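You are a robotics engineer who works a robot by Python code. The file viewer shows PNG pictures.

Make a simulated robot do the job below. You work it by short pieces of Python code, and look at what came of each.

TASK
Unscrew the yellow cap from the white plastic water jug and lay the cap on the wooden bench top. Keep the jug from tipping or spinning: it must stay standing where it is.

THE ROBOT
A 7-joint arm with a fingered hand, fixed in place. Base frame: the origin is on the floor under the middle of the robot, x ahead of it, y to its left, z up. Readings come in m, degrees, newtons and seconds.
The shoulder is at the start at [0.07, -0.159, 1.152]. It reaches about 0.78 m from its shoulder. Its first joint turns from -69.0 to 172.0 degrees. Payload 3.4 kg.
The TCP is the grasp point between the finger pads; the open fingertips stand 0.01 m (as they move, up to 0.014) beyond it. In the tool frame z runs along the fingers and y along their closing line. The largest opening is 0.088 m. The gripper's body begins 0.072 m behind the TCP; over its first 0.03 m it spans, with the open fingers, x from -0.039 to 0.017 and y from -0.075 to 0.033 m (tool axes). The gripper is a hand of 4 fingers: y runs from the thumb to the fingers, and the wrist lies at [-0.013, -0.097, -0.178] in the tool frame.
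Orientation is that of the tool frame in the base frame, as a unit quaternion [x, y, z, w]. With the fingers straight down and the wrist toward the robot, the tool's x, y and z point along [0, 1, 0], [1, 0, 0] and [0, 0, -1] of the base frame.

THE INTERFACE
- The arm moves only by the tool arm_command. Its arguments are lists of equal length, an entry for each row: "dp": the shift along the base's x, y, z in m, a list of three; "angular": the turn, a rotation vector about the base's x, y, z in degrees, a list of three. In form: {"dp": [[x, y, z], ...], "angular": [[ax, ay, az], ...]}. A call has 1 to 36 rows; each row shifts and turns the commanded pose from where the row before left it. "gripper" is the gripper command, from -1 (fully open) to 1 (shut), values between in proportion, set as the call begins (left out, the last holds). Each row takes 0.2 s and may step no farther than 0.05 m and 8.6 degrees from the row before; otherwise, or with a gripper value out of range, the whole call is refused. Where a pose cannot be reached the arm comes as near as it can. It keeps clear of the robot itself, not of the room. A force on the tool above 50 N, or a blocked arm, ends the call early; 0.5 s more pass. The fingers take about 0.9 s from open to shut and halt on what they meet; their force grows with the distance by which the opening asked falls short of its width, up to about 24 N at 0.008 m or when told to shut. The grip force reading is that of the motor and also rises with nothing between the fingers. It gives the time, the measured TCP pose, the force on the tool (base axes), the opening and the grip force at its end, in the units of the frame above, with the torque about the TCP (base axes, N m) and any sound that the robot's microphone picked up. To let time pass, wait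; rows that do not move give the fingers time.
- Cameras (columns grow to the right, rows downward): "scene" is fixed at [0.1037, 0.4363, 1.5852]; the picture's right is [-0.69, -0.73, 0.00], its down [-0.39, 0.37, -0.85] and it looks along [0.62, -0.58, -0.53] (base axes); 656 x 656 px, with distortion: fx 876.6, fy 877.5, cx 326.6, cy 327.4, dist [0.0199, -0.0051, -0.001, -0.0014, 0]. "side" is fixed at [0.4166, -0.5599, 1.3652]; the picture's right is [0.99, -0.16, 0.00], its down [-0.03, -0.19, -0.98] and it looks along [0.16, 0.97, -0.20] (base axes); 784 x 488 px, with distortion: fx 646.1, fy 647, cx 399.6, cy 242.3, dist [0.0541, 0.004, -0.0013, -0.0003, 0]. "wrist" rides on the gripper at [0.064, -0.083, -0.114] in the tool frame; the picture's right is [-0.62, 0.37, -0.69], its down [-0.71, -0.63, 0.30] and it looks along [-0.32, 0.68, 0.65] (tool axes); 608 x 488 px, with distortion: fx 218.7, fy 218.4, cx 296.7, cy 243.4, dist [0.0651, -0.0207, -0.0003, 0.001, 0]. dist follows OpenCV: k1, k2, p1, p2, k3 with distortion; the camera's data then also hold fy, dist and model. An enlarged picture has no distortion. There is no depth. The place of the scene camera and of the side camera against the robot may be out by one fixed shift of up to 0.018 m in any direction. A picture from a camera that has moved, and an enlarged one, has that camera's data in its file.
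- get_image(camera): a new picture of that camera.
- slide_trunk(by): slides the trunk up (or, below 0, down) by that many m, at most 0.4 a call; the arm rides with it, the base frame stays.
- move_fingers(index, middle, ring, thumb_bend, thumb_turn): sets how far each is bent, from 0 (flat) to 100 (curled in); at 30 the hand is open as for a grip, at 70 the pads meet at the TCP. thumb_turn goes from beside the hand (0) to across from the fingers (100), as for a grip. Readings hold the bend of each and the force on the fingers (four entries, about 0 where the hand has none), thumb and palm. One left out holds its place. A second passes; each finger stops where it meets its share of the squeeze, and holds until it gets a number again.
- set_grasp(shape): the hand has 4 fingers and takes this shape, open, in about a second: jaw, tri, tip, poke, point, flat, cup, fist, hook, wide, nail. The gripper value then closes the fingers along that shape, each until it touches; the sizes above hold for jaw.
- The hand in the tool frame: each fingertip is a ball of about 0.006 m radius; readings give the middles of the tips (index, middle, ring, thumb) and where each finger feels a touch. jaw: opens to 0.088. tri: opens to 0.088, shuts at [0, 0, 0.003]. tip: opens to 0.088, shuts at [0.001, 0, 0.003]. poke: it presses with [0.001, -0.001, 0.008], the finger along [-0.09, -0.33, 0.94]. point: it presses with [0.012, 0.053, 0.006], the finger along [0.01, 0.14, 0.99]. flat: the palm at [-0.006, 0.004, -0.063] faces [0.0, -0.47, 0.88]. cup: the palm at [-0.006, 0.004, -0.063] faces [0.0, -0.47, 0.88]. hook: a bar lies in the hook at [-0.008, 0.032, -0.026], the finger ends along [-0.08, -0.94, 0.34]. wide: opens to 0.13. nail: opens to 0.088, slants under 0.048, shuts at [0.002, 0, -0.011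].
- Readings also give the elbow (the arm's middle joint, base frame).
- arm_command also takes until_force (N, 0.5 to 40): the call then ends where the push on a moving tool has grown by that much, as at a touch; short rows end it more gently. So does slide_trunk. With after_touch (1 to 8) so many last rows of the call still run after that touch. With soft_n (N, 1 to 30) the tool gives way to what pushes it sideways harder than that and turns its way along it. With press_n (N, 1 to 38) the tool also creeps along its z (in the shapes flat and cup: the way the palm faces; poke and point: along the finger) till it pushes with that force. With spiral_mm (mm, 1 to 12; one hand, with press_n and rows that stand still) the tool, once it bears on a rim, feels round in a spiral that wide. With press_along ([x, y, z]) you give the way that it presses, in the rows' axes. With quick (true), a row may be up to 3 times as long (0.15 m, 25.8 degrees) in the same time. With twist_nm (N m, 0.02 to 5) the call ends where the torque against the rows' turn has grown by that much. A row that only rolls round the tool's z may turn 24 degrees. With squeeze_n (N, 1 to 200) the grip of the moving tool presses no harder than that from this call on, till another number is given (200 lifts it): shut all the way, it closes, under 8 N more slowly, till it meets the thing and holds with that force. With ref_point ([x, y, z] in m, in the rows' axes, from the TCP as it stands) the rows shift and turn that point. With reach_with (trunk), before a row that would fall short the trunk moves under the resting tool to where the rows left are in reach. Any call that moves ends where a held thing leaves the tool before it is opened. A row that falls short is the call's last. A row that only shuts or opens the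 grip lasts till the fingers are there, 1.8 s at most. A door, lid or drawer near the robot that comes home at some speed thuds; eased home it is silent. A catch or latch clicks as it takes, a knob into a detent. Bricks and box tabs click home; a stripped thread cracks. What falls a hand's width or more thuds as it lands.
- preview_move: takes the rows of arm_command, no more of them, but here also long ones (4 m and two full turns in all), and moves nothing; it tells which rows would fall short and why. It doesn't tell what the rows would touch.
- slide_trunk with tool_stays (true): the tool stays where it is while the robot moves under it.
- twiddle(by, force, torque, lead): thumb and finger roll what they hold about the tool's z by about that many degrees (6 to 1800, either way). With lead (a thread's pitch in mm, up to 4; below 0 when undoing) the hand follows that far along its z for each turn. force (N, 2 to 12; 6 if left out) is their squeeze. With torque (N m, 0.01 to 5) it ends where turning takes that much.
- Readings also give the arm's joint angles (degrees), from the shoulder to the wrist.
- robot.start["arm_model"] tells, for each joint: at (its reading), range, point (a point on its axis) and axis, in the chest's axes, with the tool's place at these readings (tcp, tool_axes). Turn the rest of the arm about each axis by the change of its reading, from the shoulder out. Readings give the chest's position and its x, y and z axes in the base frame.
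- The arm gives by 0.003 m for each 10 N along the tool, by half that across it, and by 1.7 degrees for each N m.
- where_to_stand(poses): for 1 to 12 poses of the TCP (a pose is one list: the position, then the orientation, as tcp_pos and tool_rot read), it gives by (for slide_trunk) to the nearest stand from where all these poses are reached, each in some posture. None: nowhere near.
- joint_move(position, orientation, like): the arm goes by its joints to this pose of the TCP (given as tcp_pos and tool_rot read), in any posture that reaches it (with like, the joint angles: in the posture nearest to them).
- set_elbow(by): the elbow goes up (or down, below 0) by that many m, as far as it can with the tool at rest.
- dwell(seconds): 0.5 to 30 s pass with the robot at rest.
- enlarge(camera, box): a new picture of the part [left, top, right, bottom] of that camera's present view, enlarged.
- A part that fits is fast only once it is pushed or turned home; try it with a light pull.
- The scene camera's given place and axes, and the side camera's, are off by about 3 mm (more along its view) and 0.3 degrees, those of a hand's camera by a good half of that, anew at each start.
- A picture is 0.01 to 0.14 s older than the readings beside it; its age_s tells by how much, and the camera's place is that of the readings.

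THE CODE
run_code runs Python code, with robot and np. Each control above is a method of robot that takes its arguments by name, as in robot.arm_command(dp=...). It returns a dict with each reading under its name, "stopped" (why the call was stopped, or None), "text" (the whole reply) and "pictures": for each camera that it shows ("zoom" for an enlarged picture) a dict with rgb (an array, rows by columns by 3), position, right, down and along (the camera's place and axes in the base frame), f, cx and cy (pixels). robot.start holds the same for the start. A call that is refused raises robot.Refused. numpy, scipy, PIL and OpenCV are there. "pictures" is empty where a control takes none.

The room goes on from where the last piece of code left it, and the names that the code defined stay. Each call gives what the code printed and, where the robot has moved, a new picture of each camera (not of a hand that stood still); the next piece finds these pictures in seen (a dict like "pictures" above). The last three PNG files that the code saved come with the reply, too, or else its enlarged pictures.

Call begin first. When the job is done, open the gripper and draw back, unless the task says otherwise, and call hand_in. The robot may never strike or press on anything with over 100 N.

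Request:
begin()

```text
The code runs in /workdir/runs/start0.
time: 0.0
tcp_pos: [0.3937, -0.0491, 1.3441]
tool_rot: [0.707, 0.707, 0.002, 0.0]
force: [0.4, -0.5, -0.3]
torque: [-0.01, -0.01, -0.04]
finger_gap: 0.0879
gripper_force: 0.1
shape: jaw
bend: [30.0, 30.0, 30.0, 30.0, 97.0]
finger forces: [0.0, 0.1, 0.1, 0.1, 0.1, 0.0]
fingertips: [[0.0049, 0.0487, 0.0022], [-0.0089, 0.0506, 0.0037], [-0.0232, 0.0496, -0.0004], [0.0002, -0.05, 0.0007]]
joint angles: [153.4, 33.3, 83.5, 90.2, 112.0, 97.9, -122.8]
elbow: [0.1846, -0.2899, 1.3735]
trunk travel left (down, up): [-0.775, 0.065]
chest position: [0.0003, -0.0004, 1.1522]
chest axes: [[1.0, 0.0, -0.0002], [0.0, 1.0, 0.001], [0.0002, -0.001, 1.0]]
at 0 s; pictures: scene, wrist, side
```

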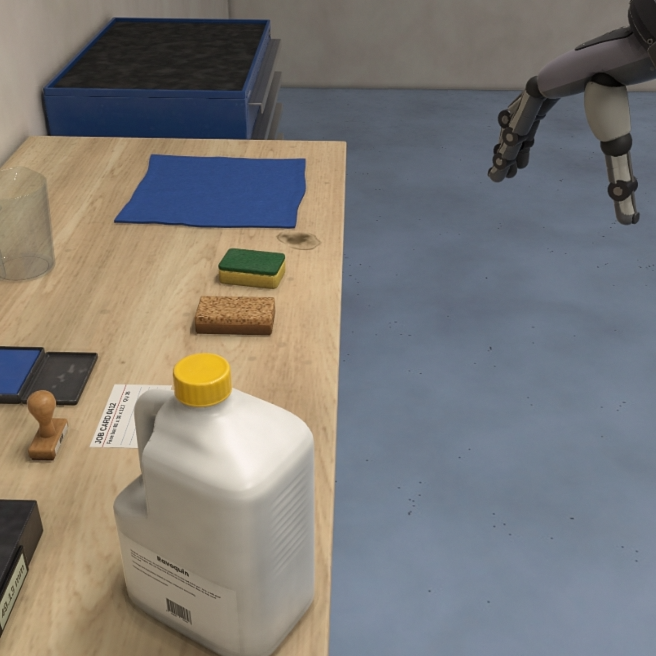

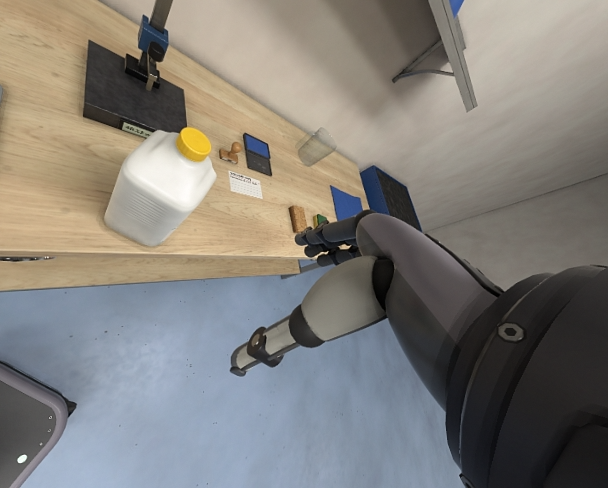

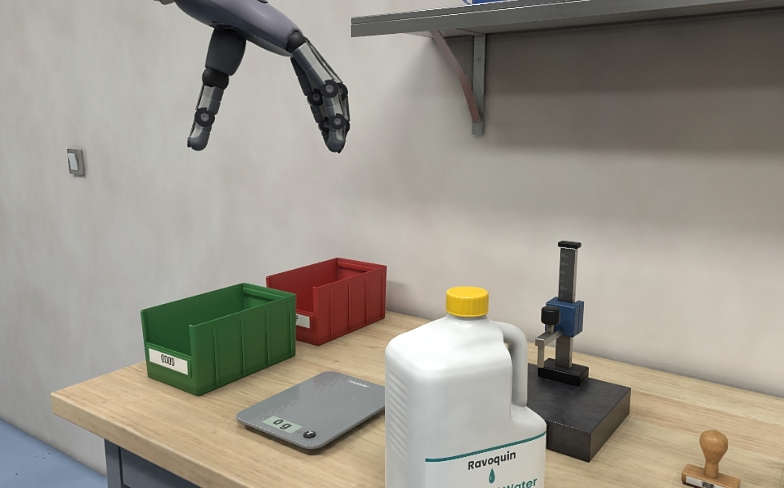

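```python
import numpy as np, cv2
from PIL import Image
print(robot.start.keys())
for k,v in robot.start['pictures'].items():
    print(k,{a:b for a,b in v.items() if a!='rgb'})
print(robot.start['arm_model'])
z1=robot.enlarge(camera='scene',box=[140,320,270,450])
z2=robot.enlarge(camera='side',box=[410,260,530,380])
z3=robot.enlarge(camera='wrist',box=[150,100,240,190])
for z in (z1,z2,z3):
    print(z['text']); print({a:b for a,b in z['pictures']['zoom'].items() if a!='rgb'})
```

```text
dict_keys(['stopped', 'text', 'time', 'tcp_pos', 'tool_rot', 'force', 'torque', 'finger_gap', 'gripper_force', 'shape', 'bend', 'finger forces', 'fingertips', 'joint angles', 'elbow', 'trunk travel left (down, up)', 'chest position', 'chest axes', 'pictures', 'arm_model'])
scene {'position': array([0.1037, 0.4363, 1.5852]), 'right': array([-0.6875, -0.7262,  0.    ]), 'down': array([-0.3858,  0.3652, -0.8472]), 'along': array([ 0.6152, -0.5825, -0.5312]), 'f': 876.6, 'cx': 326.6, 'cy': 327.4, 'fy': 877.5, 'dist': array([ 0.0199, -0.0051, -0.001 , -0.0014,  0.    ]), 'model': 'radial', 'age_s': 0.089}
wrist {'position': array([0.3095, 0.0144, 1.4588]), 'right': array([ 0.368 , -0.6209,  0.6921]), 'down': array([-0.6292, -0.7143, -0.3062]), 'along': array([ 0.6846, -0.3228, -0.6536]), 'f': 218.7, 'cx': 296.7, 'cy': 243.4, 'fy': 218.4, 'dist': array([ 0.0651, -0.0207, -0.0003,  0.001 ,  0.    ]), 'model': 'radial', 'age_s': 0.089}
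side {'position': array([ 0.4166, -0.5599,  1.3652]), 'right': array([ 0.9869, -0.1611,  0.    ]), 'down': array([-0.0317, -0.1944, -0.9804]), 'along': array([ 0.158 ,  0.9676, -0.1969]), 'f': 646.1, 'cx': 399.6, 'cy': 242.3, 'fy': 647.0, 'dist': array([ 0.0541,  0.004 , -0.0013, -0.0003,  0.    ]), 'model': 'radial', 'age_s': 0.083}
{'at': [153.36, 33.29, 83.49, 90.2, 112.02, 97.91, -122.76], 'range': [[-66.0, 170.0], [-23.0, 147.0], [-147.0, 147.0], [2.0, 144.0], [-164.0, 164.0], [-115.0, 115.0], [-172.0, 172.0]], 'point': [[0.0697, -0.091, 0.0004], [0.0697, -0.1577, 0.0004], [0.1012, -0.2037, 0.0632], [0.1844, -0.2873, 0.2221], [0.2273, -0.225, 0.284], [0.2958, -0.0594, 0.3701], [0.329, -0.0594, 0.3263]], 'axis': [[0.0, -1.0, 0.001], [0.894, -0.0004, -0.4481], [0.3746, -0.5482, 0.7478], [-0.8603, 0.0953, 0.5008], [0.3445, 0.8328, 0.4333], [-0.6709, 0.5413, -0.5069], [0.6031, 0.0004, -0.7977]], 'slides': [False, False, False, False, False, False, False], 'tcp': [0.3929, -0.0468, 0.1925], 'tool_axes': [[-0.0001, 1.0, 0.0004], [1.0, 0.0001, 0.0016], [0.0016, 0.0004, -1.0]]}
5.05 times; it has an f, cx and cy of its own
{'position': array([0.1037, 0.4363, 1.5852]), 'right': array([-0.6875, -0.7262,  0.    ]), 'down': array([-0.3858,  0.3652, -0.8472]), 'along': array([ 0.6152, -0.5825, -0.5312]), 'f': 4427.5, 'cx': 941.0, 'cy': 37.3, 'age_s': 0.089}
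4.09 times; it has an f, cx and cy of its own
{'position': array([ 0.4166, -0.5599,  1.3652]), 'right': array([ 0.9869, -0.1611,  0.    ]), 'down': array([-0.0317, -0.1944, -0.9804]), 'along': array([ 0.158 ,  0.9676, -0.1969]), 'f': 2639.5, 'cx': 104.8, 'cy': -72.4, 'age_s': 0.083}
5.54 times; it has an f, cx and cy of its own
{'position': array([0.3095, 0.0144, 1.4588]), 'right': array([ 0.368 , -0.6209,  0.6921]), 'down': array([-0.6292, -0.7143, -0.3062]), 'along': array([ 0.6846, -0.3228, -0.6536]), 'f': 1211.0, 'cx': 853.5, 'cy': 774.9, 'age_s': 0.089}
at 0 s; pictures: 002_zoom.png, 003_zoom.png, 004_zoom.png
```

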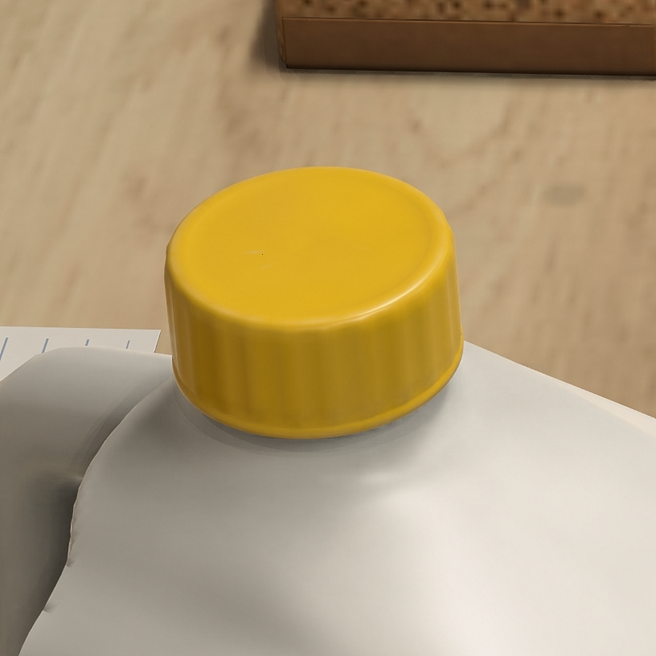

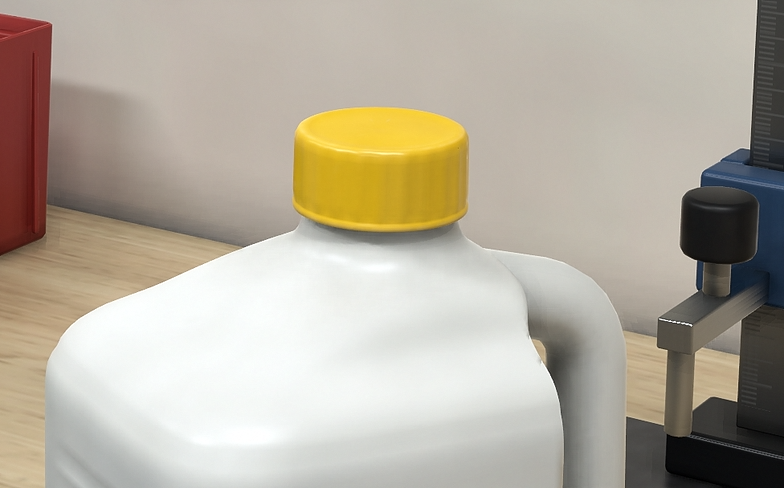

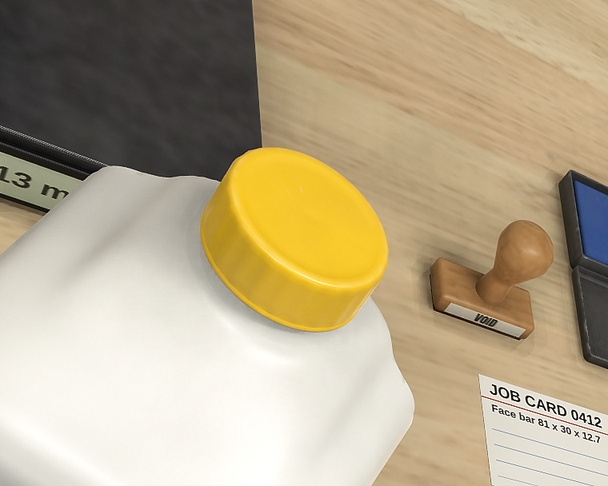

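```python
def ray(p,u,v):
    if 'dist' in p and p.get('dist') is not None:
        K=np.array([[p['f'],0,p['cx']],[0,p.get('fy',p['f']),p['cy']],[0,0,1]])
        x,y=cv2.undistortPoints(np.array([[[u,v]]],float),K,np.array(p['dist'],float))[0,0]
    else:
        x,y=(u-p['cx'])/p['f'],(v-p['cy'])/p['f']
    d=np.array(p['along'])+x*np.array(p['right'])+y*np.array(p['down'])
    return np.array(p['position']),d/np.linalg.norm(d)
def tri(rs):
    A=np.zeros((3,3));b=np.zeros(3)
    for o,d in rs:
        M=np.eye(3)-np.outer(d,d);A+=M;b+=M@o
    X=np.linalg.solve(A,b)
    return X,[np.round((np.eye(3)-np.outer(d,d))@(X-o),4) for o,d in rs]
def onz(p,u,v,z):
    o,d=ray(p,u,v);return o+d*(z-o[2])/d[2]
def proj(p,X):
    X=np.atleast_2d(X)-np.array(p['position'])
    c=np.stack([X@p['right'],X@p['down'],X@p['along']],1)
    K=np.array([[p['f'],0,p['cx']],[0,p.get('fy',p['f']),p['cy']],[0,0,1]])
    d=np.array(p['dist'],float) if p.get('dist') is not None else np.zeros(5)
    return cv2.projectPoints(c,np.zeros(3),np.zeros(3),K,d)[0][:,0]
Z1,Z2,Z3=[z['pictures']['zoom'] for z in (z1,z2,z3)]
r1,r2,r3=ray(Z1,310,243),ray(Z2,381,130),ray(Z3,305,215)
print(tri([r1,r2,r3]));print(tri([r1,r2]));print(tri([r1,r3]));print(tri([r2,r3]))
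P=robot.start['pictures']
X=tri([r1,r2,r3])[0]
print('dia',292/Z1['f']*((X-Z1['position'])@Z1['along']),175/Z2['f']*((X-Z2['position'])@Z2['along']))
# stamp top
print('stamp',tri([ray(P['scene'],41,403),ray(P['side'],713,443),ray(Z3,524,249)]))
# card corner
print('card',tri([ray(P['scene'],90,446),ray(Z3,479,374)]))
# thumb tip
print('thumb',tri([ray(P['scene'],627,213),ray(P['side'],197,142)]))
```

```text
(array([0.59813554, 0.11029078, 1.17276305]), [array([-0.0018,  0.0038, -0.0052]), array([-0.0034,  0.0015,  0.002 ]), array([ 0.0052, -0.0053,  0.0032])])
(array([0.6016937 , 0.10433885, 1.17374241]), [array([-0.0014, -0.0001, -0.0016]), array([0.0014, 0.0001, 0.0016])])
(array([0.58634526, 0.11271589, 1.18300922]), [array([-0.0033, -0.0007, -0.0034]), array([0.0033, 0.0007, 0.0034])])
(array([0.60154843, 0.11776832, 1.16572331]), [array([-0.0025, -0.    , -0.0024]), array([0.0025, 0.    , 0.0024])])
dia 0.047034167827604535 0.04740812997834655
stamp (array([0.91952536, 0.11894392, 0.96337482]), [array([-0.0038,  0.0036, -0.007 ]), array([-0.0011,  0.0022,  0.0022]), array([ 0.0049, -0.0057,  0.0047])])
card (array([0.86479273, 0.09004435, 0.9208433 ]), [array([-0.004 , -0.0009, -0.0042]), array([0.004 , 0.0009, 0.0042])])
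thumb (array([ 0.34921095, -0.06649783,  1.34386152]), [array([-0.0006, -0.0001, -0.0004]), array([0.0006, 0.0001, 0.0004])])
at 0 s; pictures: none, as the robot has not moved
```

```python
from scipy.spatial.transform import Rotation as R
for uv in [(345,142),(329,655),(28,137),(0,165),(255,655),(313,600),(128,600)]:
    print(uv,onz(P['scene'],*uv,0.92).round(3))
for uv in [(0,252),(300,257),(152,246),(105,222),(88,40),(83,117),(186,127)]:
    print('w',uv,onz(P['wrist'],*uv,0.92).round(3))
# shelf front edge: plane intersection
def plane(p,a,b):
    o,d1=ray(p,*a);_,d2=ray(p,*b);n=np.cross(d1,d2);n/=np.linalg.norm(n);return n,n@o
n1,c1=plane(P['side'],(352,37),(784,2)); n2,c2=plane(P['wrist'],(466,110),(428,0))
dd=np.cross(n1,n2);dd/=np.linalg.norm(dd);print('shelf dir',dd)
for y in (-0.3,0,0.3,0.6):
    print(np.linalg.solve(np.array([n1,n2,[0,1,0]]),[c1,c2,y]).round(3))
R0=R.from_matrix(np.array([[0,1,0],[1,0,0],[0,0,-1]]).T)
def Ryaw(a): return R.from_euler('z',a,degrees=True)*R0
for a in range(-120,181,20):
    r=robot.where_to_stand(poses=[[0.597,0.12,1.16]+list(Ryaw(a).as_quat())])
    print(a,r['text'])
```

```text
(345, 142) [ 1.391 -0.837  0.92 ]
(329, 655) [0.472 0.084 0.92 ]
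(28, 137) [ 1.883 -0.357  0.92 ]
(0, 165) [ 1.772 -0.238  0.92 ]
(255, 655) [0.518 0.132 0.92 ]
(313, 600) [0.528 0.053 0.92 ]
(128, 600) [0.649 0.18  0.92 ]
w (0, 252) [0.373 0.171 0.92 ]
w (300, 257) [ 0.839 -0.292  0.92 ]
w (152, 246) [0.523 0.049 0.92 ]
w (105, 222) [0.502 0.135 0.92 ]
w (88, 40) [0.792 0.481 0.92 ]
w (83, 117) [0.637 0.325 0.92 ]
w (186, 127) [0.844 0.242 0.92 ]
shelf dir [ 0.80840651 -0.58854312  0.00979284]
[ 1.737 -0.3    1.503]
[1.325 0.    1.498]
[0.913 0.3   1.493]
[0.501 0.6   1.488]
-120 by: None
-100 by: None
-80 by: None
-60 by: None
-40 by: None
-20 by: None
0 by: 0.0
20 by: 0.0
40 by: 0.0
60 by: None
80 by: None
100 by: None
120 by: None
140 by: None
160 by: None
180 by: None
at 0 s; pictures: scene, wrist, side
```

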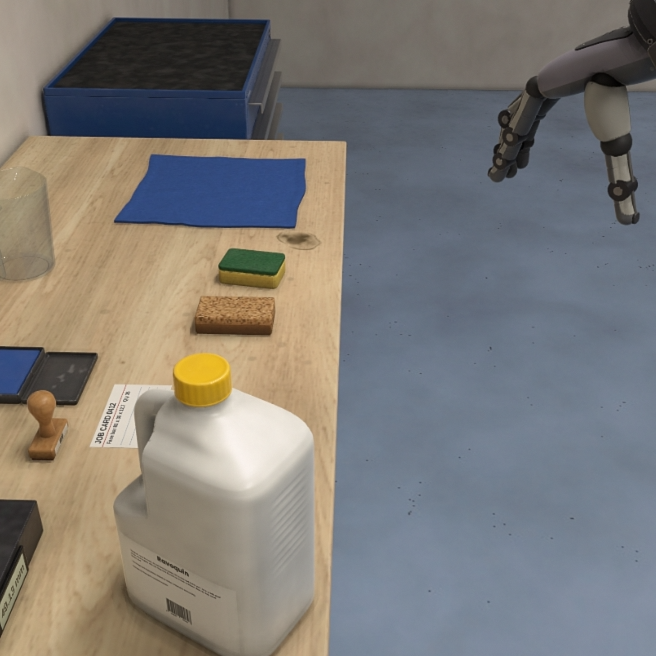

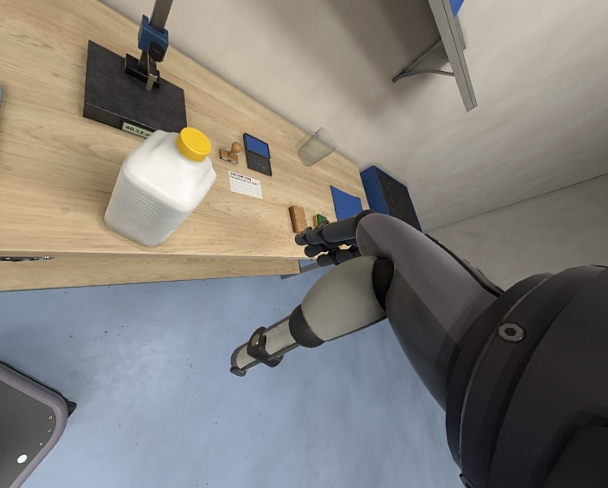

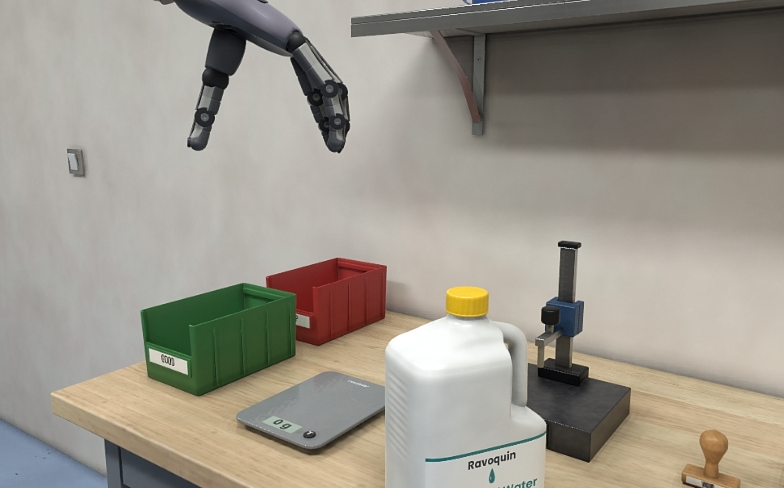

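```python
from scipy.optimize import least_squares
AM=robot.start['arm_model']
q0=np.array(AM['at']);rng=np.array(AM['range']);pts=np.array(AM['point']);axs=np.array(AM['axis']);axs/=np.linalg.norm(axs,axis=1)[:,None]
T0R=np.array(AM['tool_axes']).T;T0p=np.array(AM['tcp'])
def fk(q,chest=np.array([0.0003,-0.0004,1.1522]),all=False):
    Rm=np.eye(3);t=np.zeros(3);J=[]
    for i in range(7):
        J.append(Rm@pts[i]+t+chest)
        Ri=R.from_rotvec(axs[i]*np.radians(q[i]-q0[i])).as_matrix()
        t=t+Rm@(pts[i]-Ri@pts[i]);Rm=Rm@Ri
    if all: return Rm@T0p+t+chest,Rm@T0R,np.array(J)
    return Rm@T0p+t+chest,Rm@T0R
def ik(p,Rt,qs,chest):
    def f(q):
        a,b=fk(q,chest)
        return np.r_[(a-p)*1000,R.from_matrix(b@Rt.as_matrix().T).as_rotvec()*200,(q-qs)*0.002]
    s=least_squares(f,np.clip(qs,rng[:,0]+.1,rng[:,1]-.1),bounds=(rng[:,0],rng[:,1]))
    return s.x,np.linalg.norm(s.fun[:6])
print(fk(q0,all=True))
for dz in (0,0.06):
  for a in range(-40,100,10):
    q,e=ik(np.array([0.597,0.12,1.16]),Ryaw(a),q0,np.array([0.0003,-0.0004,1.1522+dz]))
    print(dz,a,q.round(0),round(e,1))
for a in (-15,-10,-5,45,50,55):
    r=robot.where_to_stand(poses=[[0.597,0.12,1.16]+list(Ryaw(a).as_quat())])
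    print(a,r['text'])
```

```text
(array([ 0.3932, -0.0472,  1.3447]), array([[-1.0e-04,  1.0e+00,  1.6e-03],
       [ 1.0e+00,  1.0e-04,  4.0e-04],
       [ 4.0e-04,  1.6e-03, -1.0e+00]]), array([[ 0.07  , -0.0914,  1.1526],
       [ 0.07  , -0.1581,  1.1526],
       [ 0.1015, -0.2041,  1.2154],
       [ 0.1847, -0.2877,  1.3743],
       [ 0.2276, -0.2254,  1.4362],
       [ 0.2961, -0.0598,  1.5223],
       [ 0.3293, -0.0598,  1.4785]]))
0 -40 [ 113.  -23.   90.   22.   69.   99. -101.] 8.5
0 -30 [ 120.  -21.   66.   27.   97.   90. -107.] 0.0
0 -20 [ 122.  -14.   68.   40.   98.   83. -110.] 0.0
0 -10 [ 123.   -8.   70.   48.   98.   78. -116.] 0.0
0 0 [ 123.   -4.   72.   52.   98.   73. -124.] 0.0
0 10 [ 122.   -1.   74.   55.   99.   69. -133.] 0.0
0 20 [ 120.    2.   77.   56.  101.   66. -144.] 0.0
0 30 [ 118.    4.   80.   55.  103.   65. -156.] 0.0
0 40 [ 115.    4.   83.   53.  107.   65. -170.] 0.0
0 50 [ 105.    8.  102.   59.   90.   71. -172.] 18.8
0 60 [ 104.   11.  102.   67.   90.   68. -172.] 45.5
0 70 [ 104.   14.  100.   73.   90.   65. -172.] 73.3
0 80 [ 105.   17.   98.   79.   90.   61. -172.] 101.6
0 90 [ 108.   19.   94.   84.   90.   55. -172.] 130.1
0.06 -40 [114. -23.  63.  29.  95.  91. -94.] 0.0
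0.06 -30 [118. -15.  64.  43.  95.  84. -96.] 0.0
0.06 -20 [ 119.  -10.   66.   52.   94.   78. -101.] 0.0
0.06 -10 [ 119.   -6.   67.   57.   93.   73. -108.] 0.0
0.06 0 [ 119.   -2.   69.   62.   93.   68. -116.] 0.0
0.06 10 [ 118.    2.   71.   64.   93.   63. -126.] 0.0
0.06 20 [ 116.    5.   73.   65.   95.   60. -137.] 0.0
0.06 30 [ 114.    7.   76.   64.   99.   58. -150.] 0.0
0.06 40 [ 111.    8.   80.   62.  103.   58. -165.] 0.0
0.06 50 [ 101.   10.   97.   64.   90.   65. -172.] 11.5
0.06 60 [ 101.   13.   95.   71.   90.   61. -172.] 38.7
0.06 70 [ 103.   16.   92.   77.   90.   57. -172.] 66.6
0.06 80 [ 105.   18.   88.   82.   90.   51. -172.] 94.6
0.06 90 [ 111.   19.   80.   88.   90.   43. -172.] 122.2
-15 by: None
-10 by: None
-5 by: 0.0
45 by: 0.0
50 by: 0.0
55 by: None
at 0 s; pictures: scene, wrist, side
```

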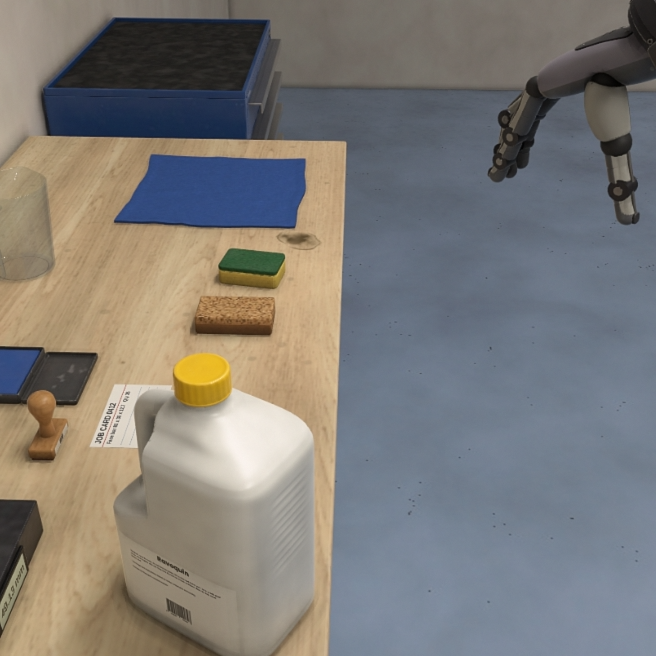

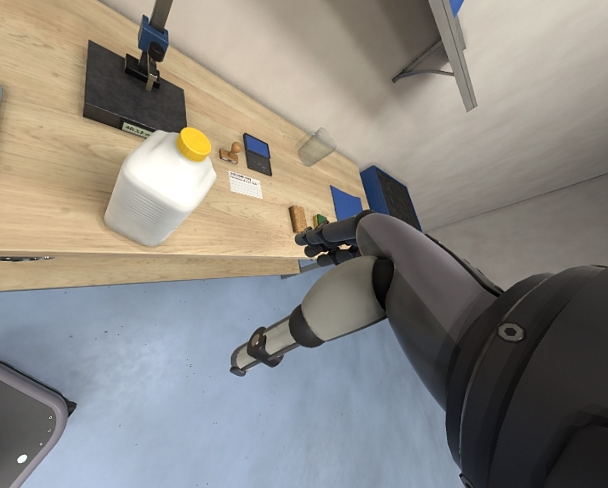

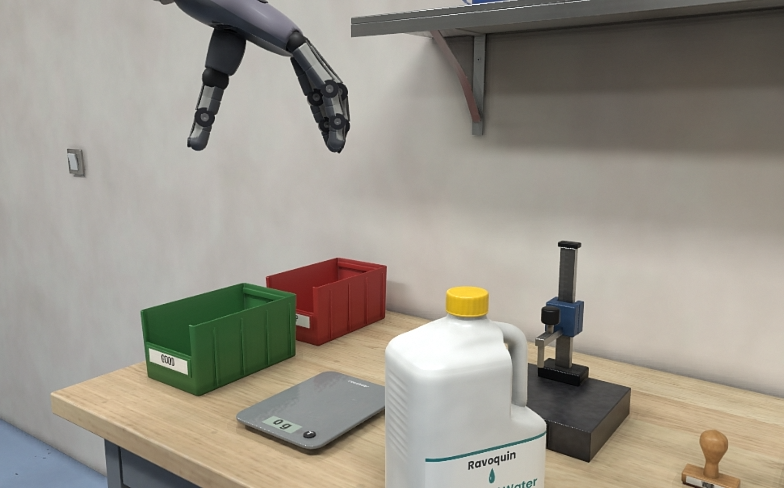

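```python
state={'r':robot.start}
def rd(r,full=False):
    state['r']=r
    Rt=R.from_quat(r['tool_rot']); e=(Rt*R0.inv()).as_rotvec(degrees=True)
    s=f"t={r['time']} p={np.round(r['tcp_pos'],4)} rot={e.round(1)} F={r['force']} T={r['torque']} gap={r['finger_gap']} gf={r['gripper_force']} ff={r['finger forces']} stop={r['stopped']}"
    print(r['text'] if full else s)
    return r
cmd={'p':np.array(robot.start['tcp_pos']),'R':R.from_quat(robot.start['tool_rot'])}
def rows(p,Rt,step=0.03,astep=6,frm=None):
    p0=np.array(state['r']['tcp_pos']);Ra=R.from_quat(state['r']['tool_rot'])
    if frm is not None: p0,Ra=frm
    d=np.array(p)-p0;w=(Rt*Ra.inv()).as_rotvec(degrees=True)
    n=int(max(1,np.ceil(np.linalg.norm(d)/step),np.ceil(np.linalg.norm(w)/astep)))
    return dict(dp=[list(map(float,d/n))]*n,angular=[list(map(float,w/n))]*n)
def go(p,Rt,step=0.03,astep=6,full=False,**kw):
    return rd(robot.arm_command(**rows(p,Rt,step,astep),**kw),full)
views=[]
def snap():
    v={c:robot.get_image(camera=c)['pictures'][c] for c in ('scene','side','wrist')}
    v['r']=state['r'];views.append(v);return v
print(robot.preview_move(**rows([0.52,0.05,1.27],Ryaw(10)))['text'])
go([0.52,0.05,1.27],Ryaw(10),full=True)
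v=snap()
```

```text
every row is in reach
fingertips at the last pose, as now bent (base frame): [[0.567, 0.064, 1.268], [0.571, 0.051, 1.267], [0.573, 0.037, 1.27], [0.471, 0.042, 1.269]]
time: 2.6
tcp_pos: [0.5196, 0.0524, 1.2706]
tool_rot: [0.644, 0.765, 0.0, 0.0]
force: [0.0, -0.2, -0.4]
torque: [-0.01, -0.04, -0.01]
finger_gap: 0.0878
gripper_force: 0.0
shape: jaw
bend: [30.0, 30.0, 30.0, 30.0, 97.0]
finger forces: [0.0, 0.0, 0.1, 0.0, 0.0, 0.0]
fingertips: [[0.0049, 0.0487, 0.0022], [-0.0089, 0.0506, 0.0037], [-0.0232, 0.0496, -0.0004], [0.0002, -0.05, 0.0007]]
joint angles: [136.3, 14.5, 80.0, 71.6, 104.6, 80.9, -132.3]
elbow: [0.2668, -0.2016, 1.3513]
joints allow a turn about the tool's z of: [60.0, -30.0]
trunk travel left (down, up): [-0.775, 0.065]
chest position: [-0.0003, 0.0006, 1.1528]
chest axes: [[1.0, 0.0, -0.0006], [0.0, 1.0, 0.0005], [0.0006, -0.0005, 1.0]]
at 3 s; pictures: scene, wrist, side
```

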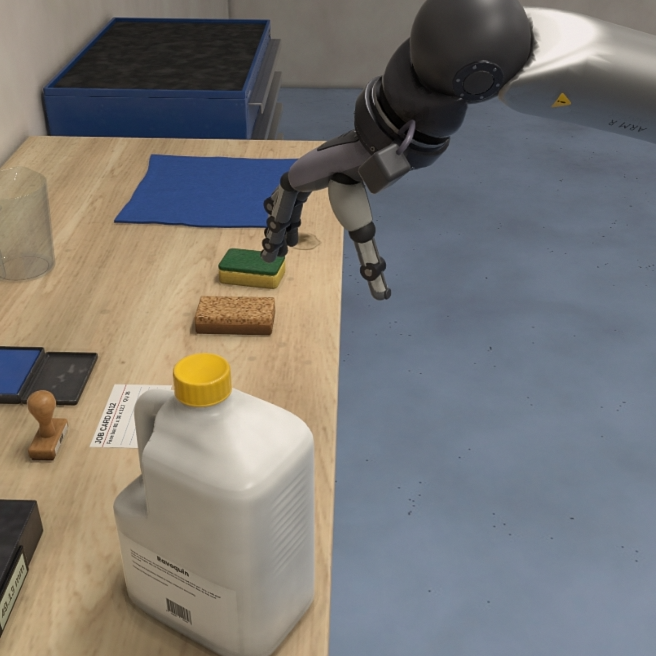

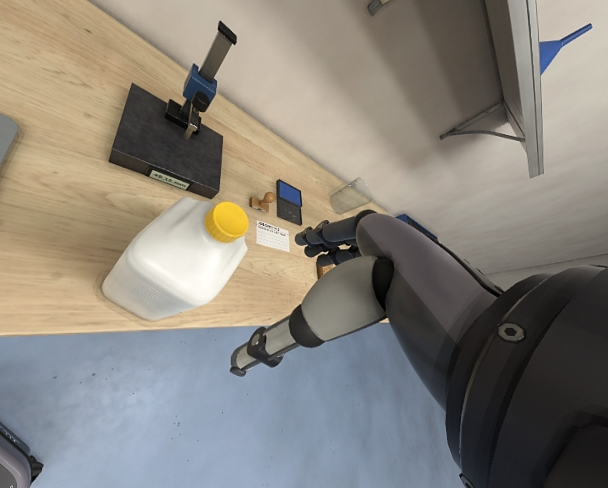

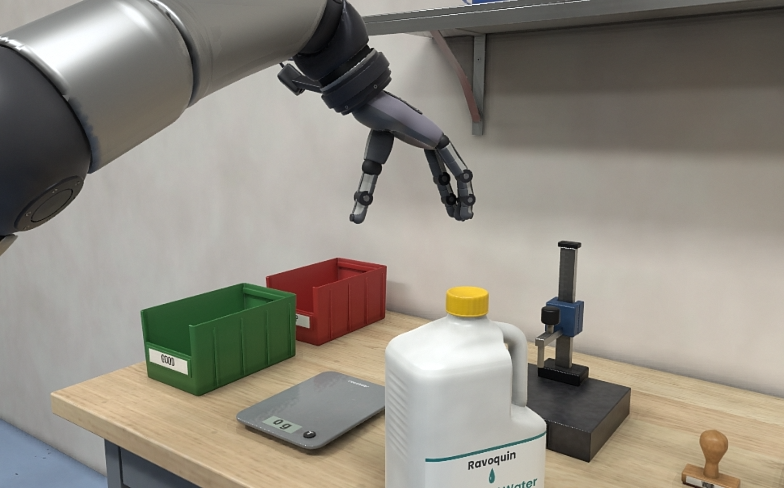

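```python
def zoom(cam,X,half):
    p=robot.get_image(camera=cam)['pictures'][cam]
    u,v=proj(p,X)[0]
    H,W=p['rgb'].shape[:2]
    hw=half*W/H
    l=int(np.clip(u-hw,0,W-2*hw));t=int(np.clip(v-half,0,H-2*half))
    return robot.enlarge(camera=cam,box=[l,t,int(l+2*hw),int(t+2*half)])['pictures']['zoom']
C=np.array([0.597,0.12,1.165])
WZ=[Z3,zoom('wrist',C,45)]
go([0.597,0.12,1.25],Ryaw(0))
v=snap();WZ.append(zoom('wrist',C,50))
go([0.597,0.12,1.23],Ryaw(35))
v=snap();WZ.append(zoom('wrist',C,50))
```

```text
t=4.5 p=[0.5937 0.1194 1.2505] rot=[0.1 0.1 0.4] F=[-0.7, -0.2, 0.0] T=[0.04, 0.0, 0.01] gap=0.0878 gf=0.1 ff=[0.0, 0.1, 0.1, 0.0, 0.1, 0.1] stop=None
t=6.2 p=[0.5985 0.1186 1.2298] rot=[-0.2  0.  35.1] F=[-0.6, 0.6, 0.2] T=[-0.02, 0.01, 0.01] gap=0.0878 gf=0.0 ff=[0.0, 0.1, 0.1, 0.0, 0.0, 0.1] stop=None
at 6 s; pictures: scene, wrist, side, 036_zoom.png, 042_zoom.png, 048_zoom.png
```

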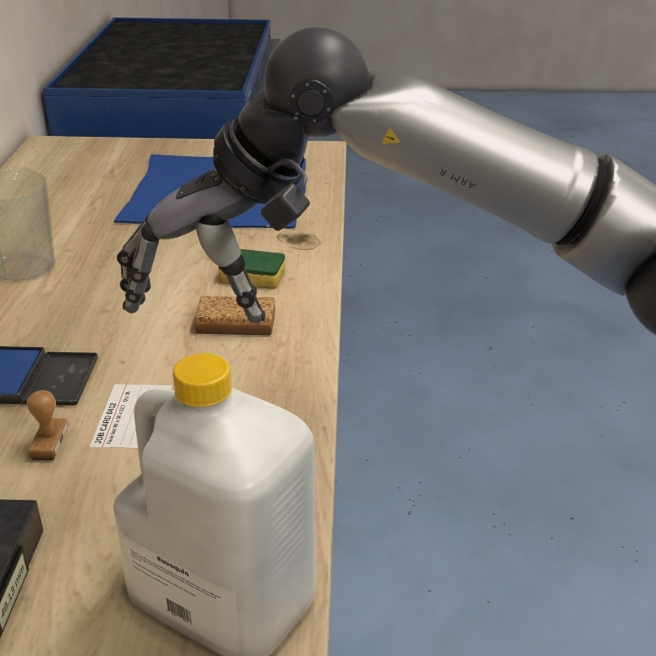

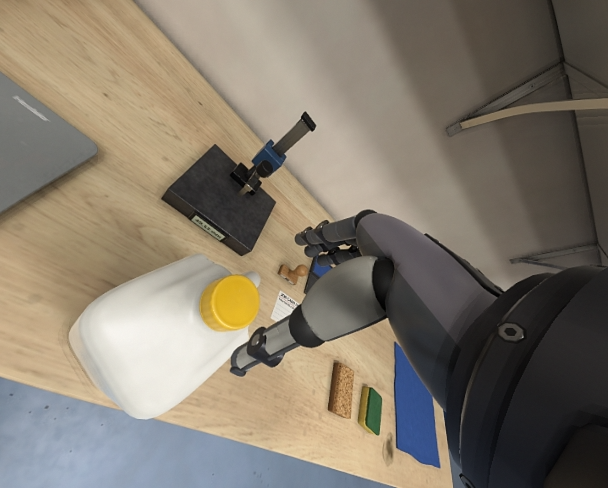

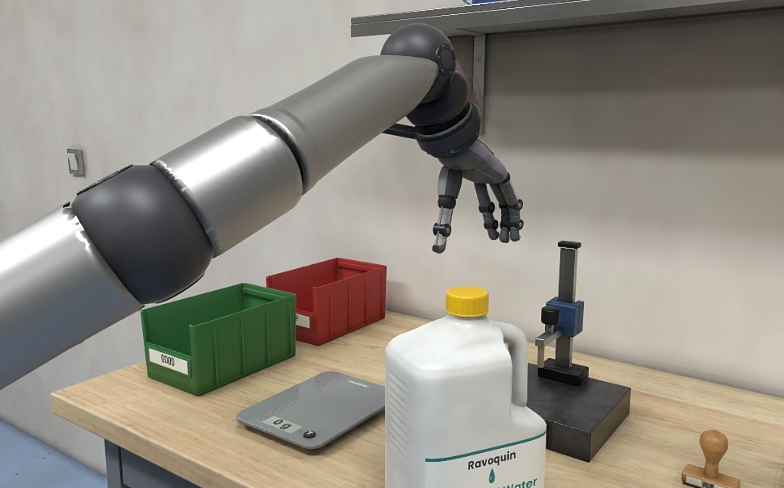

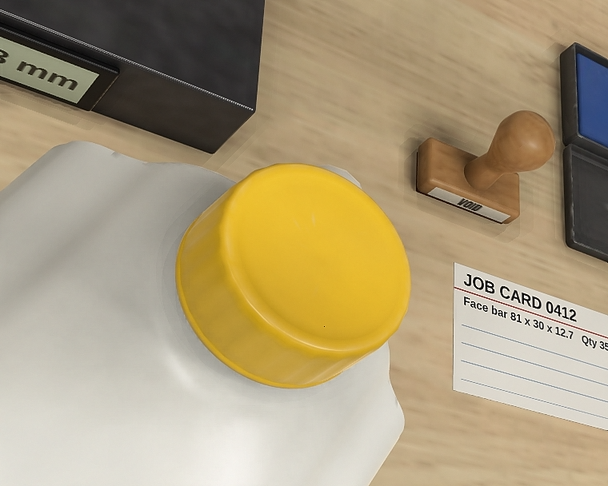

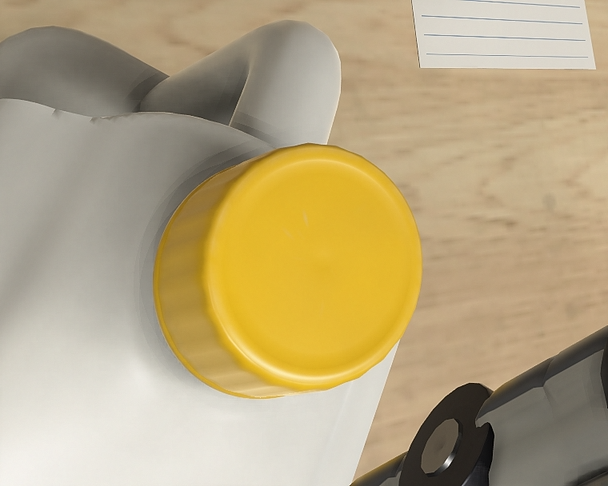

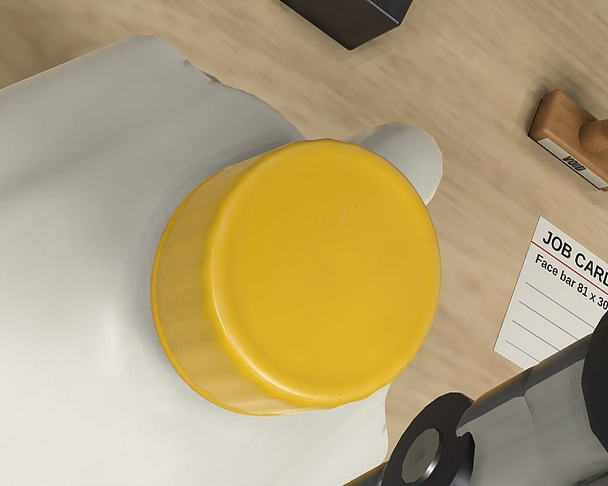

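```python
def ymask(p):
    hsv=cv2.cvtColor(p['rgb'],cv2.COLOR_RGB2HSV)
    m=((hsv[...,0]>=18)&(hsv[...,0]<=32)&(hsv[...,1]>150)&(hsv[...,2]>70)).astype(np.uint8)
    m=cv2.morphologyEx(m,cv2.MORPH_OPEN,np.ones((3,3),np.uint8))
    n,l,s,_=cv2.connectedComponentsWithStats(m)
    k=1+np.argmax(s[1:,4]);return (l==k).astype(np.uint8)
dirs=np.stack([np.cos(np.linspace(0,2*np.pi,36,endpoint=False)),np.sin(np.linspace(0,2*np.pi,36,endpoint=False))],1)
def supp(p):
    ys,xs=np.nonzero(ymask(p));return (np.stack([xs,ys],1)@dirs.T).max(0)+0.5
th=np.linspace(0,2*np.pi,90,endpoint=False)
def capmodel(x,y,zt,r,h):
    pr=[(r-0.003,0),(r-0.001,-0.0009),(r,-0.003),(r+0.0004,-h+0.001),(r,-h)]
    return np.concatenate([np.stack([x+a*np.cos(th),y+a*np.sin(th),np.full_like(th,zt+b)],1) for a,b in pr])
def resid(p,S,par,shift=np.zeros(3)):
    uv=proj(p,capmodel(*par)-shift);d=(np.array(par[:3])-p['position'])@p['along']
    return ((uv@dirs.T).max(0)-S)/p['f']*d*1000
SW=[supp(p) for p in WZ]
s=least_squares(lambda x:np.concatenate([resid(p,S,x) for p,S in zip(WZ,SW)]),[0.597,0.12,1.174,0.0235,0.025],x_scale=0.001)
print(s.x.round(4),np.abs(s.fun).reshape(len(WZ),-1).mean(1))
capfit=s.x
SF=[supp(Z1),supp(Z2)]
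s2=least_squares(lambda x:np.concatenate([resid(p,S,x) for p,S in zip((Z1,Z2),SF)]),[0.597,0.12,1.174,0.0235,0.025],x_scale=0.001)
print(s2.x.round(4),np.abs(s2.fun).reshape(2,-1).mean(1), capfit[:3]-s2.x[:3])
# fingertips seen by fixed cams
r=state['r'];Rt=R.from_quat(r['tool_rot']);tips=np.array(r['tcp_pos'])+Rt.apply(r['fingertips'])
print(tips)
za=zoom('scene',[0.6,0.105,1.2],90);zb=zoom('side',[0.6,0.105,1.2],60)
sh=capfit[:3]-s2.x[:3]
for nm,z in (('a',za),('b',zb)):
    im=z['rgb'].copy()
    for t in tips:
        u,v=proj(z,t-sh)[0];cv2.circle(im,(int(u),int(v)),int(0.006*z['f']/((t-z['position'])@z['along'])),(255,0,0),1)
    Image.fromarray(im).save(nm+'.png')
```

```text
[0.5981 0.1156 1.1682 0.0234 0.0239] [0.42894149 0.21675515 0.95083365 1.28730478]
[0.6017 0.1047 1.1747 0.0232 0.0224] [1.33154547 1.3391539 ] [-0.0036614   0.01085023 -0.00651082]
[[0.63554192 0.15058987 1.22754527]
 [0.64502839 0.14038387 1.22608088]
 [0.65242406 0.12811728 1.2302203 ]
 [0.55746589 0.09002905 1.22914209]]
at 6 s; pictures: a.png, b.png
```

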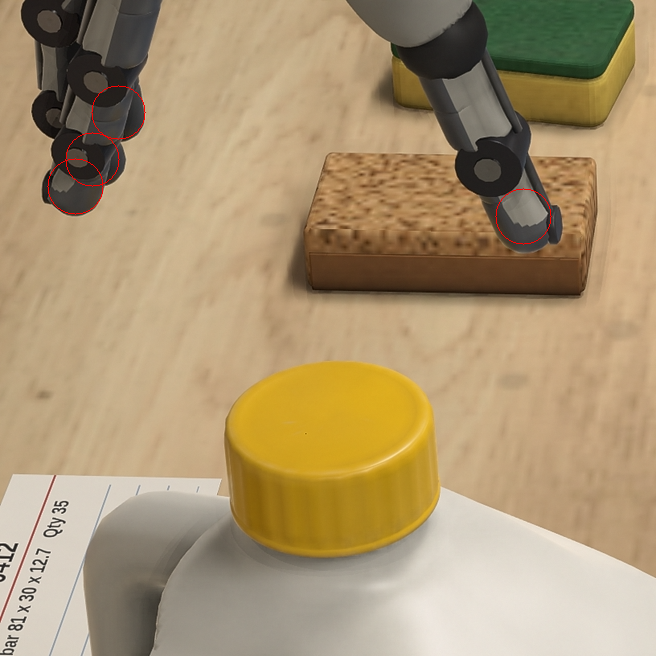

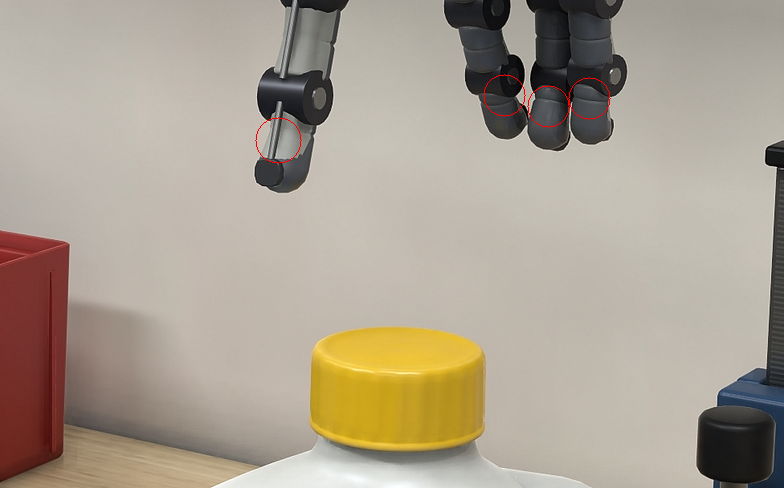

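```python
obs={'scene':(za,{3:(526,223),0:(74,188)}),'side':(zb,{3:(286,169),0:(507,119),1:(548,129),2:(591,126)})}
SH={}
for c,(z,o) in obs.items():
    es=[]
    for k,uv in o.items():
        oo,d=ray(z,*uv);e=(np.eye(3)-np.outer(d,d))@(tips[k]-oo);es.append(e);print(c,k,e.round(4))
    SH[c]=np.mean(es,0)
# common shift estimate along views
A=np.zeros((3,3));b=np.zeros(3)
for c,(z,o) in obs.items():
    d=np.array([0.6,0.105,1.22])-z['position'];d/=np.linalg.norm(d);M=np.eye(3)-np.outer(d,d);A+=M;b+=M@SH[c]
sc=np.linalg.solve(A,b);print('common',sc)
for c,(z,o) in obs.items():
    d=np.array([0.6,0.105,1.22])-z['position'];d/=np.linalg.norm(d)
    SH[c]=SH[c]-d*(d@SH[c])+d*(d@sc)
print(SH)
s3=least_squares(lambda x:np.concatenate([resid(p,S,x,SH[c]) for p,S,c in zip((Z1,Z2),SF,('scene','side'))]),[0.597,0.12,1.174,0.0235,0.025],x_scale=0.001)
print(s3.x.round(4),np.abs(s3.fun).reshape(2,-1).mean(1))
# wrist with camera offset in its own axes
def f(x):
    out=[]
    for p,S in zip(WZ,SW):
        M=np.stack([p['right'],p['down'],p['along']],1)
        q=dict(p);Rr=R.from_rotvec(M@x[8:11]);q['position']=p['position']+M@x[5:8]
        for k in ('right','down','along'): q[k]=Rr.apply(p[k])
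        out.append(resid(q,S,x[:5])/6/0.4)
    return np.r_[np.concatenate(out),x[5:8]/0.002,x[8:11]/0.003]
s4=least_squares(f,np.r_[capfit,np.zeros(6)],x_scale=0.001);print(s4.x.round(4),np.abs(s4.fun[:144]).reshape(4,-1).mean(1)*2.4)
```

```text
scene 3 [ 0.0004  0.0082 -0.0078]
scene 0 [-0.0006  0.0088 -0.0083]
side 3 [-0.0076  0.0023  0.0027]
side 0 [-0.0073  0.0027  0.0017]
side 1 [-0.0066  0.0025  0.0015]
side 2 [-0.0073  0.0031  0.0026]
common [-0.00552217  0.01289299 -0.00168832]
{'scene': array([-0.0066785 ,  0.01287277, -0.00324141]), 'side': array([-0.00436584,  0.0129132 , -0.00013523])}
[0.5961 0.1178 1.173  0.0233 0.0223] [0.21554525 0.22803541]
[ 5.983e-01  1.196e-01  1.169e+00  2.340e-02  2.340e-02 -1.400e-03
 -3.000e-03 -1.000e-04  3.000e-03 -1.300e-03  6.000e-04] [0.22441892 0.24334601 0.39558808 0.3879781 ]
at 6 s; pictures: none, as the robot has not moved
```

```python
C=np.array([0.597,0.1185,1.1715])
go([0.597,0.1185,1.225],Ryaw(0))
r=rd(robot.set_grasp(shape='tri'));print(r['fingertips'],r['bend'])
for g in (-0.5,-0.05):
    r=rd(robot.arm_command(dp=[[0,0,0]]*3,angular=[[0,0,0]]*3,gripper=g));print(r['fingertips'],r['bend'])
print(r['text'])
za=zoom('scene',[0.6,0.105,1.21],90);zb=zoom('side',[0.6,0.105,1.21],60)
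```

```text
t=8.0 p=[0.5976 0.1177 1.2248] rot=[ 0.  -0.2 -0.2] F=[0.0, -0.2, -0.7] T=[-0.03, 0.0, 0.0] gap=0.0878 gf=0.1 ff=[0.0, 0.0, 0.0, 0.0, 0.0, 0.0] stop=None
t=8.9 p=[0.5974 0.1181 1.2247] rot=[ 0.  -0.2  0.1] F=[1.3, 0.3, 1.1] T=[0.0, 0.02, 0.02] gap=0.0862 gf=0.0 ff=[0.0, 0.0, 0.0, 0.0, 0.0, 0.1] stop=None
[[0.0073, 0.0492, 0.0015], [-0.008, 0.0502, 0.003], [-0.0205, -0.0053, -0.0408], [0.0002, -0.05, 0.0007]] [31.0, 30.0, 91.0, 30.0, 97.0]
t=10.1 p=[0.5974 0.118  1.2247] rot=[ 0.  -0.2  0.1] F=[0.6, 0.5, -0.1] T=[0.01, 0.01, -0.01] gap=0.066 gf=0.1 ff=[0.0, 0.0, 0.1, 0.1, 0.0, 0.0] stop=None
[[0.0065, 0.0389, 0.0037], [-0.0067, 0.0384, 0.0035], [-0.0213, -0.006, -0.0465], [-0.0006, -0.0388, 0.0033]] [40.0, 40.0, 95.0, 40.0, 99.0]
t=11.5 p=[0.5974 0.118  1.2247] rot=[ 0.  -0.2  0.1] F=[0.2, 0.5, 0.8] T=[-0.02, 0.0, 0.01] gap=0.0455 gf=0.0 ff=[0.1, 0.1, 0.0, 0.0, 0.1, 0.1] stop=None
[[0.0065, 0.0296, 0.0031], [-0.0086, 0.0289, 0.0031], [-0.0208, -0.0064, -0.0462], [-0.0002, -0.0285, 0.003]] [49.0, 49.0, 95.0, 50.0, 100.0]
time: 11.5
tcp_pos: [0.5974, 0.118, 1.2247]
tool_rot: [0.707, 0.708, 0.001, 0.001]
force: [0.2, 0.5, 0.8]
mean force: [-0.01, -0.11, -0.2]
torque: [-0.02, 0.0, 0.01]
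finger_gap: 0.0455
gripper_force: 0.0
shape: tri
bend: [49.0, 49.0, 95.0, 50.0, 100.0]
finger forces: [0.1, 0.1, 0.0, 0.0, 0.1, 0.1]
fingertips: [[0.0065, 0.0296, 0.0031], [-0.0086, 0.0289, 0.0031], [-0.0208, -0.0064, -0.0462], [-0.0002, -0.0285, 0.003]]
joint angles: [123.0, -10.7, 82.1, 34.2, 93.6, 82.6, -135.0]
elbow: [0.2951, -0.081, 1.2941]
joints allow a turn about the tool's z of: [10.0, -30.0]
trunk travel left (down, up): [-0.775, 0.065]
chest position: [0.0008, -0.0007, 1.1511]
chest axes: [[1.0, 0.0, -0.0009], [0.0, 1.0, 0.0002], [0.0009, -0.0002, 1.0]]
at 12 s; pictures: scene, wrist, side, 059_zoom.png, 061_zoom.png
```

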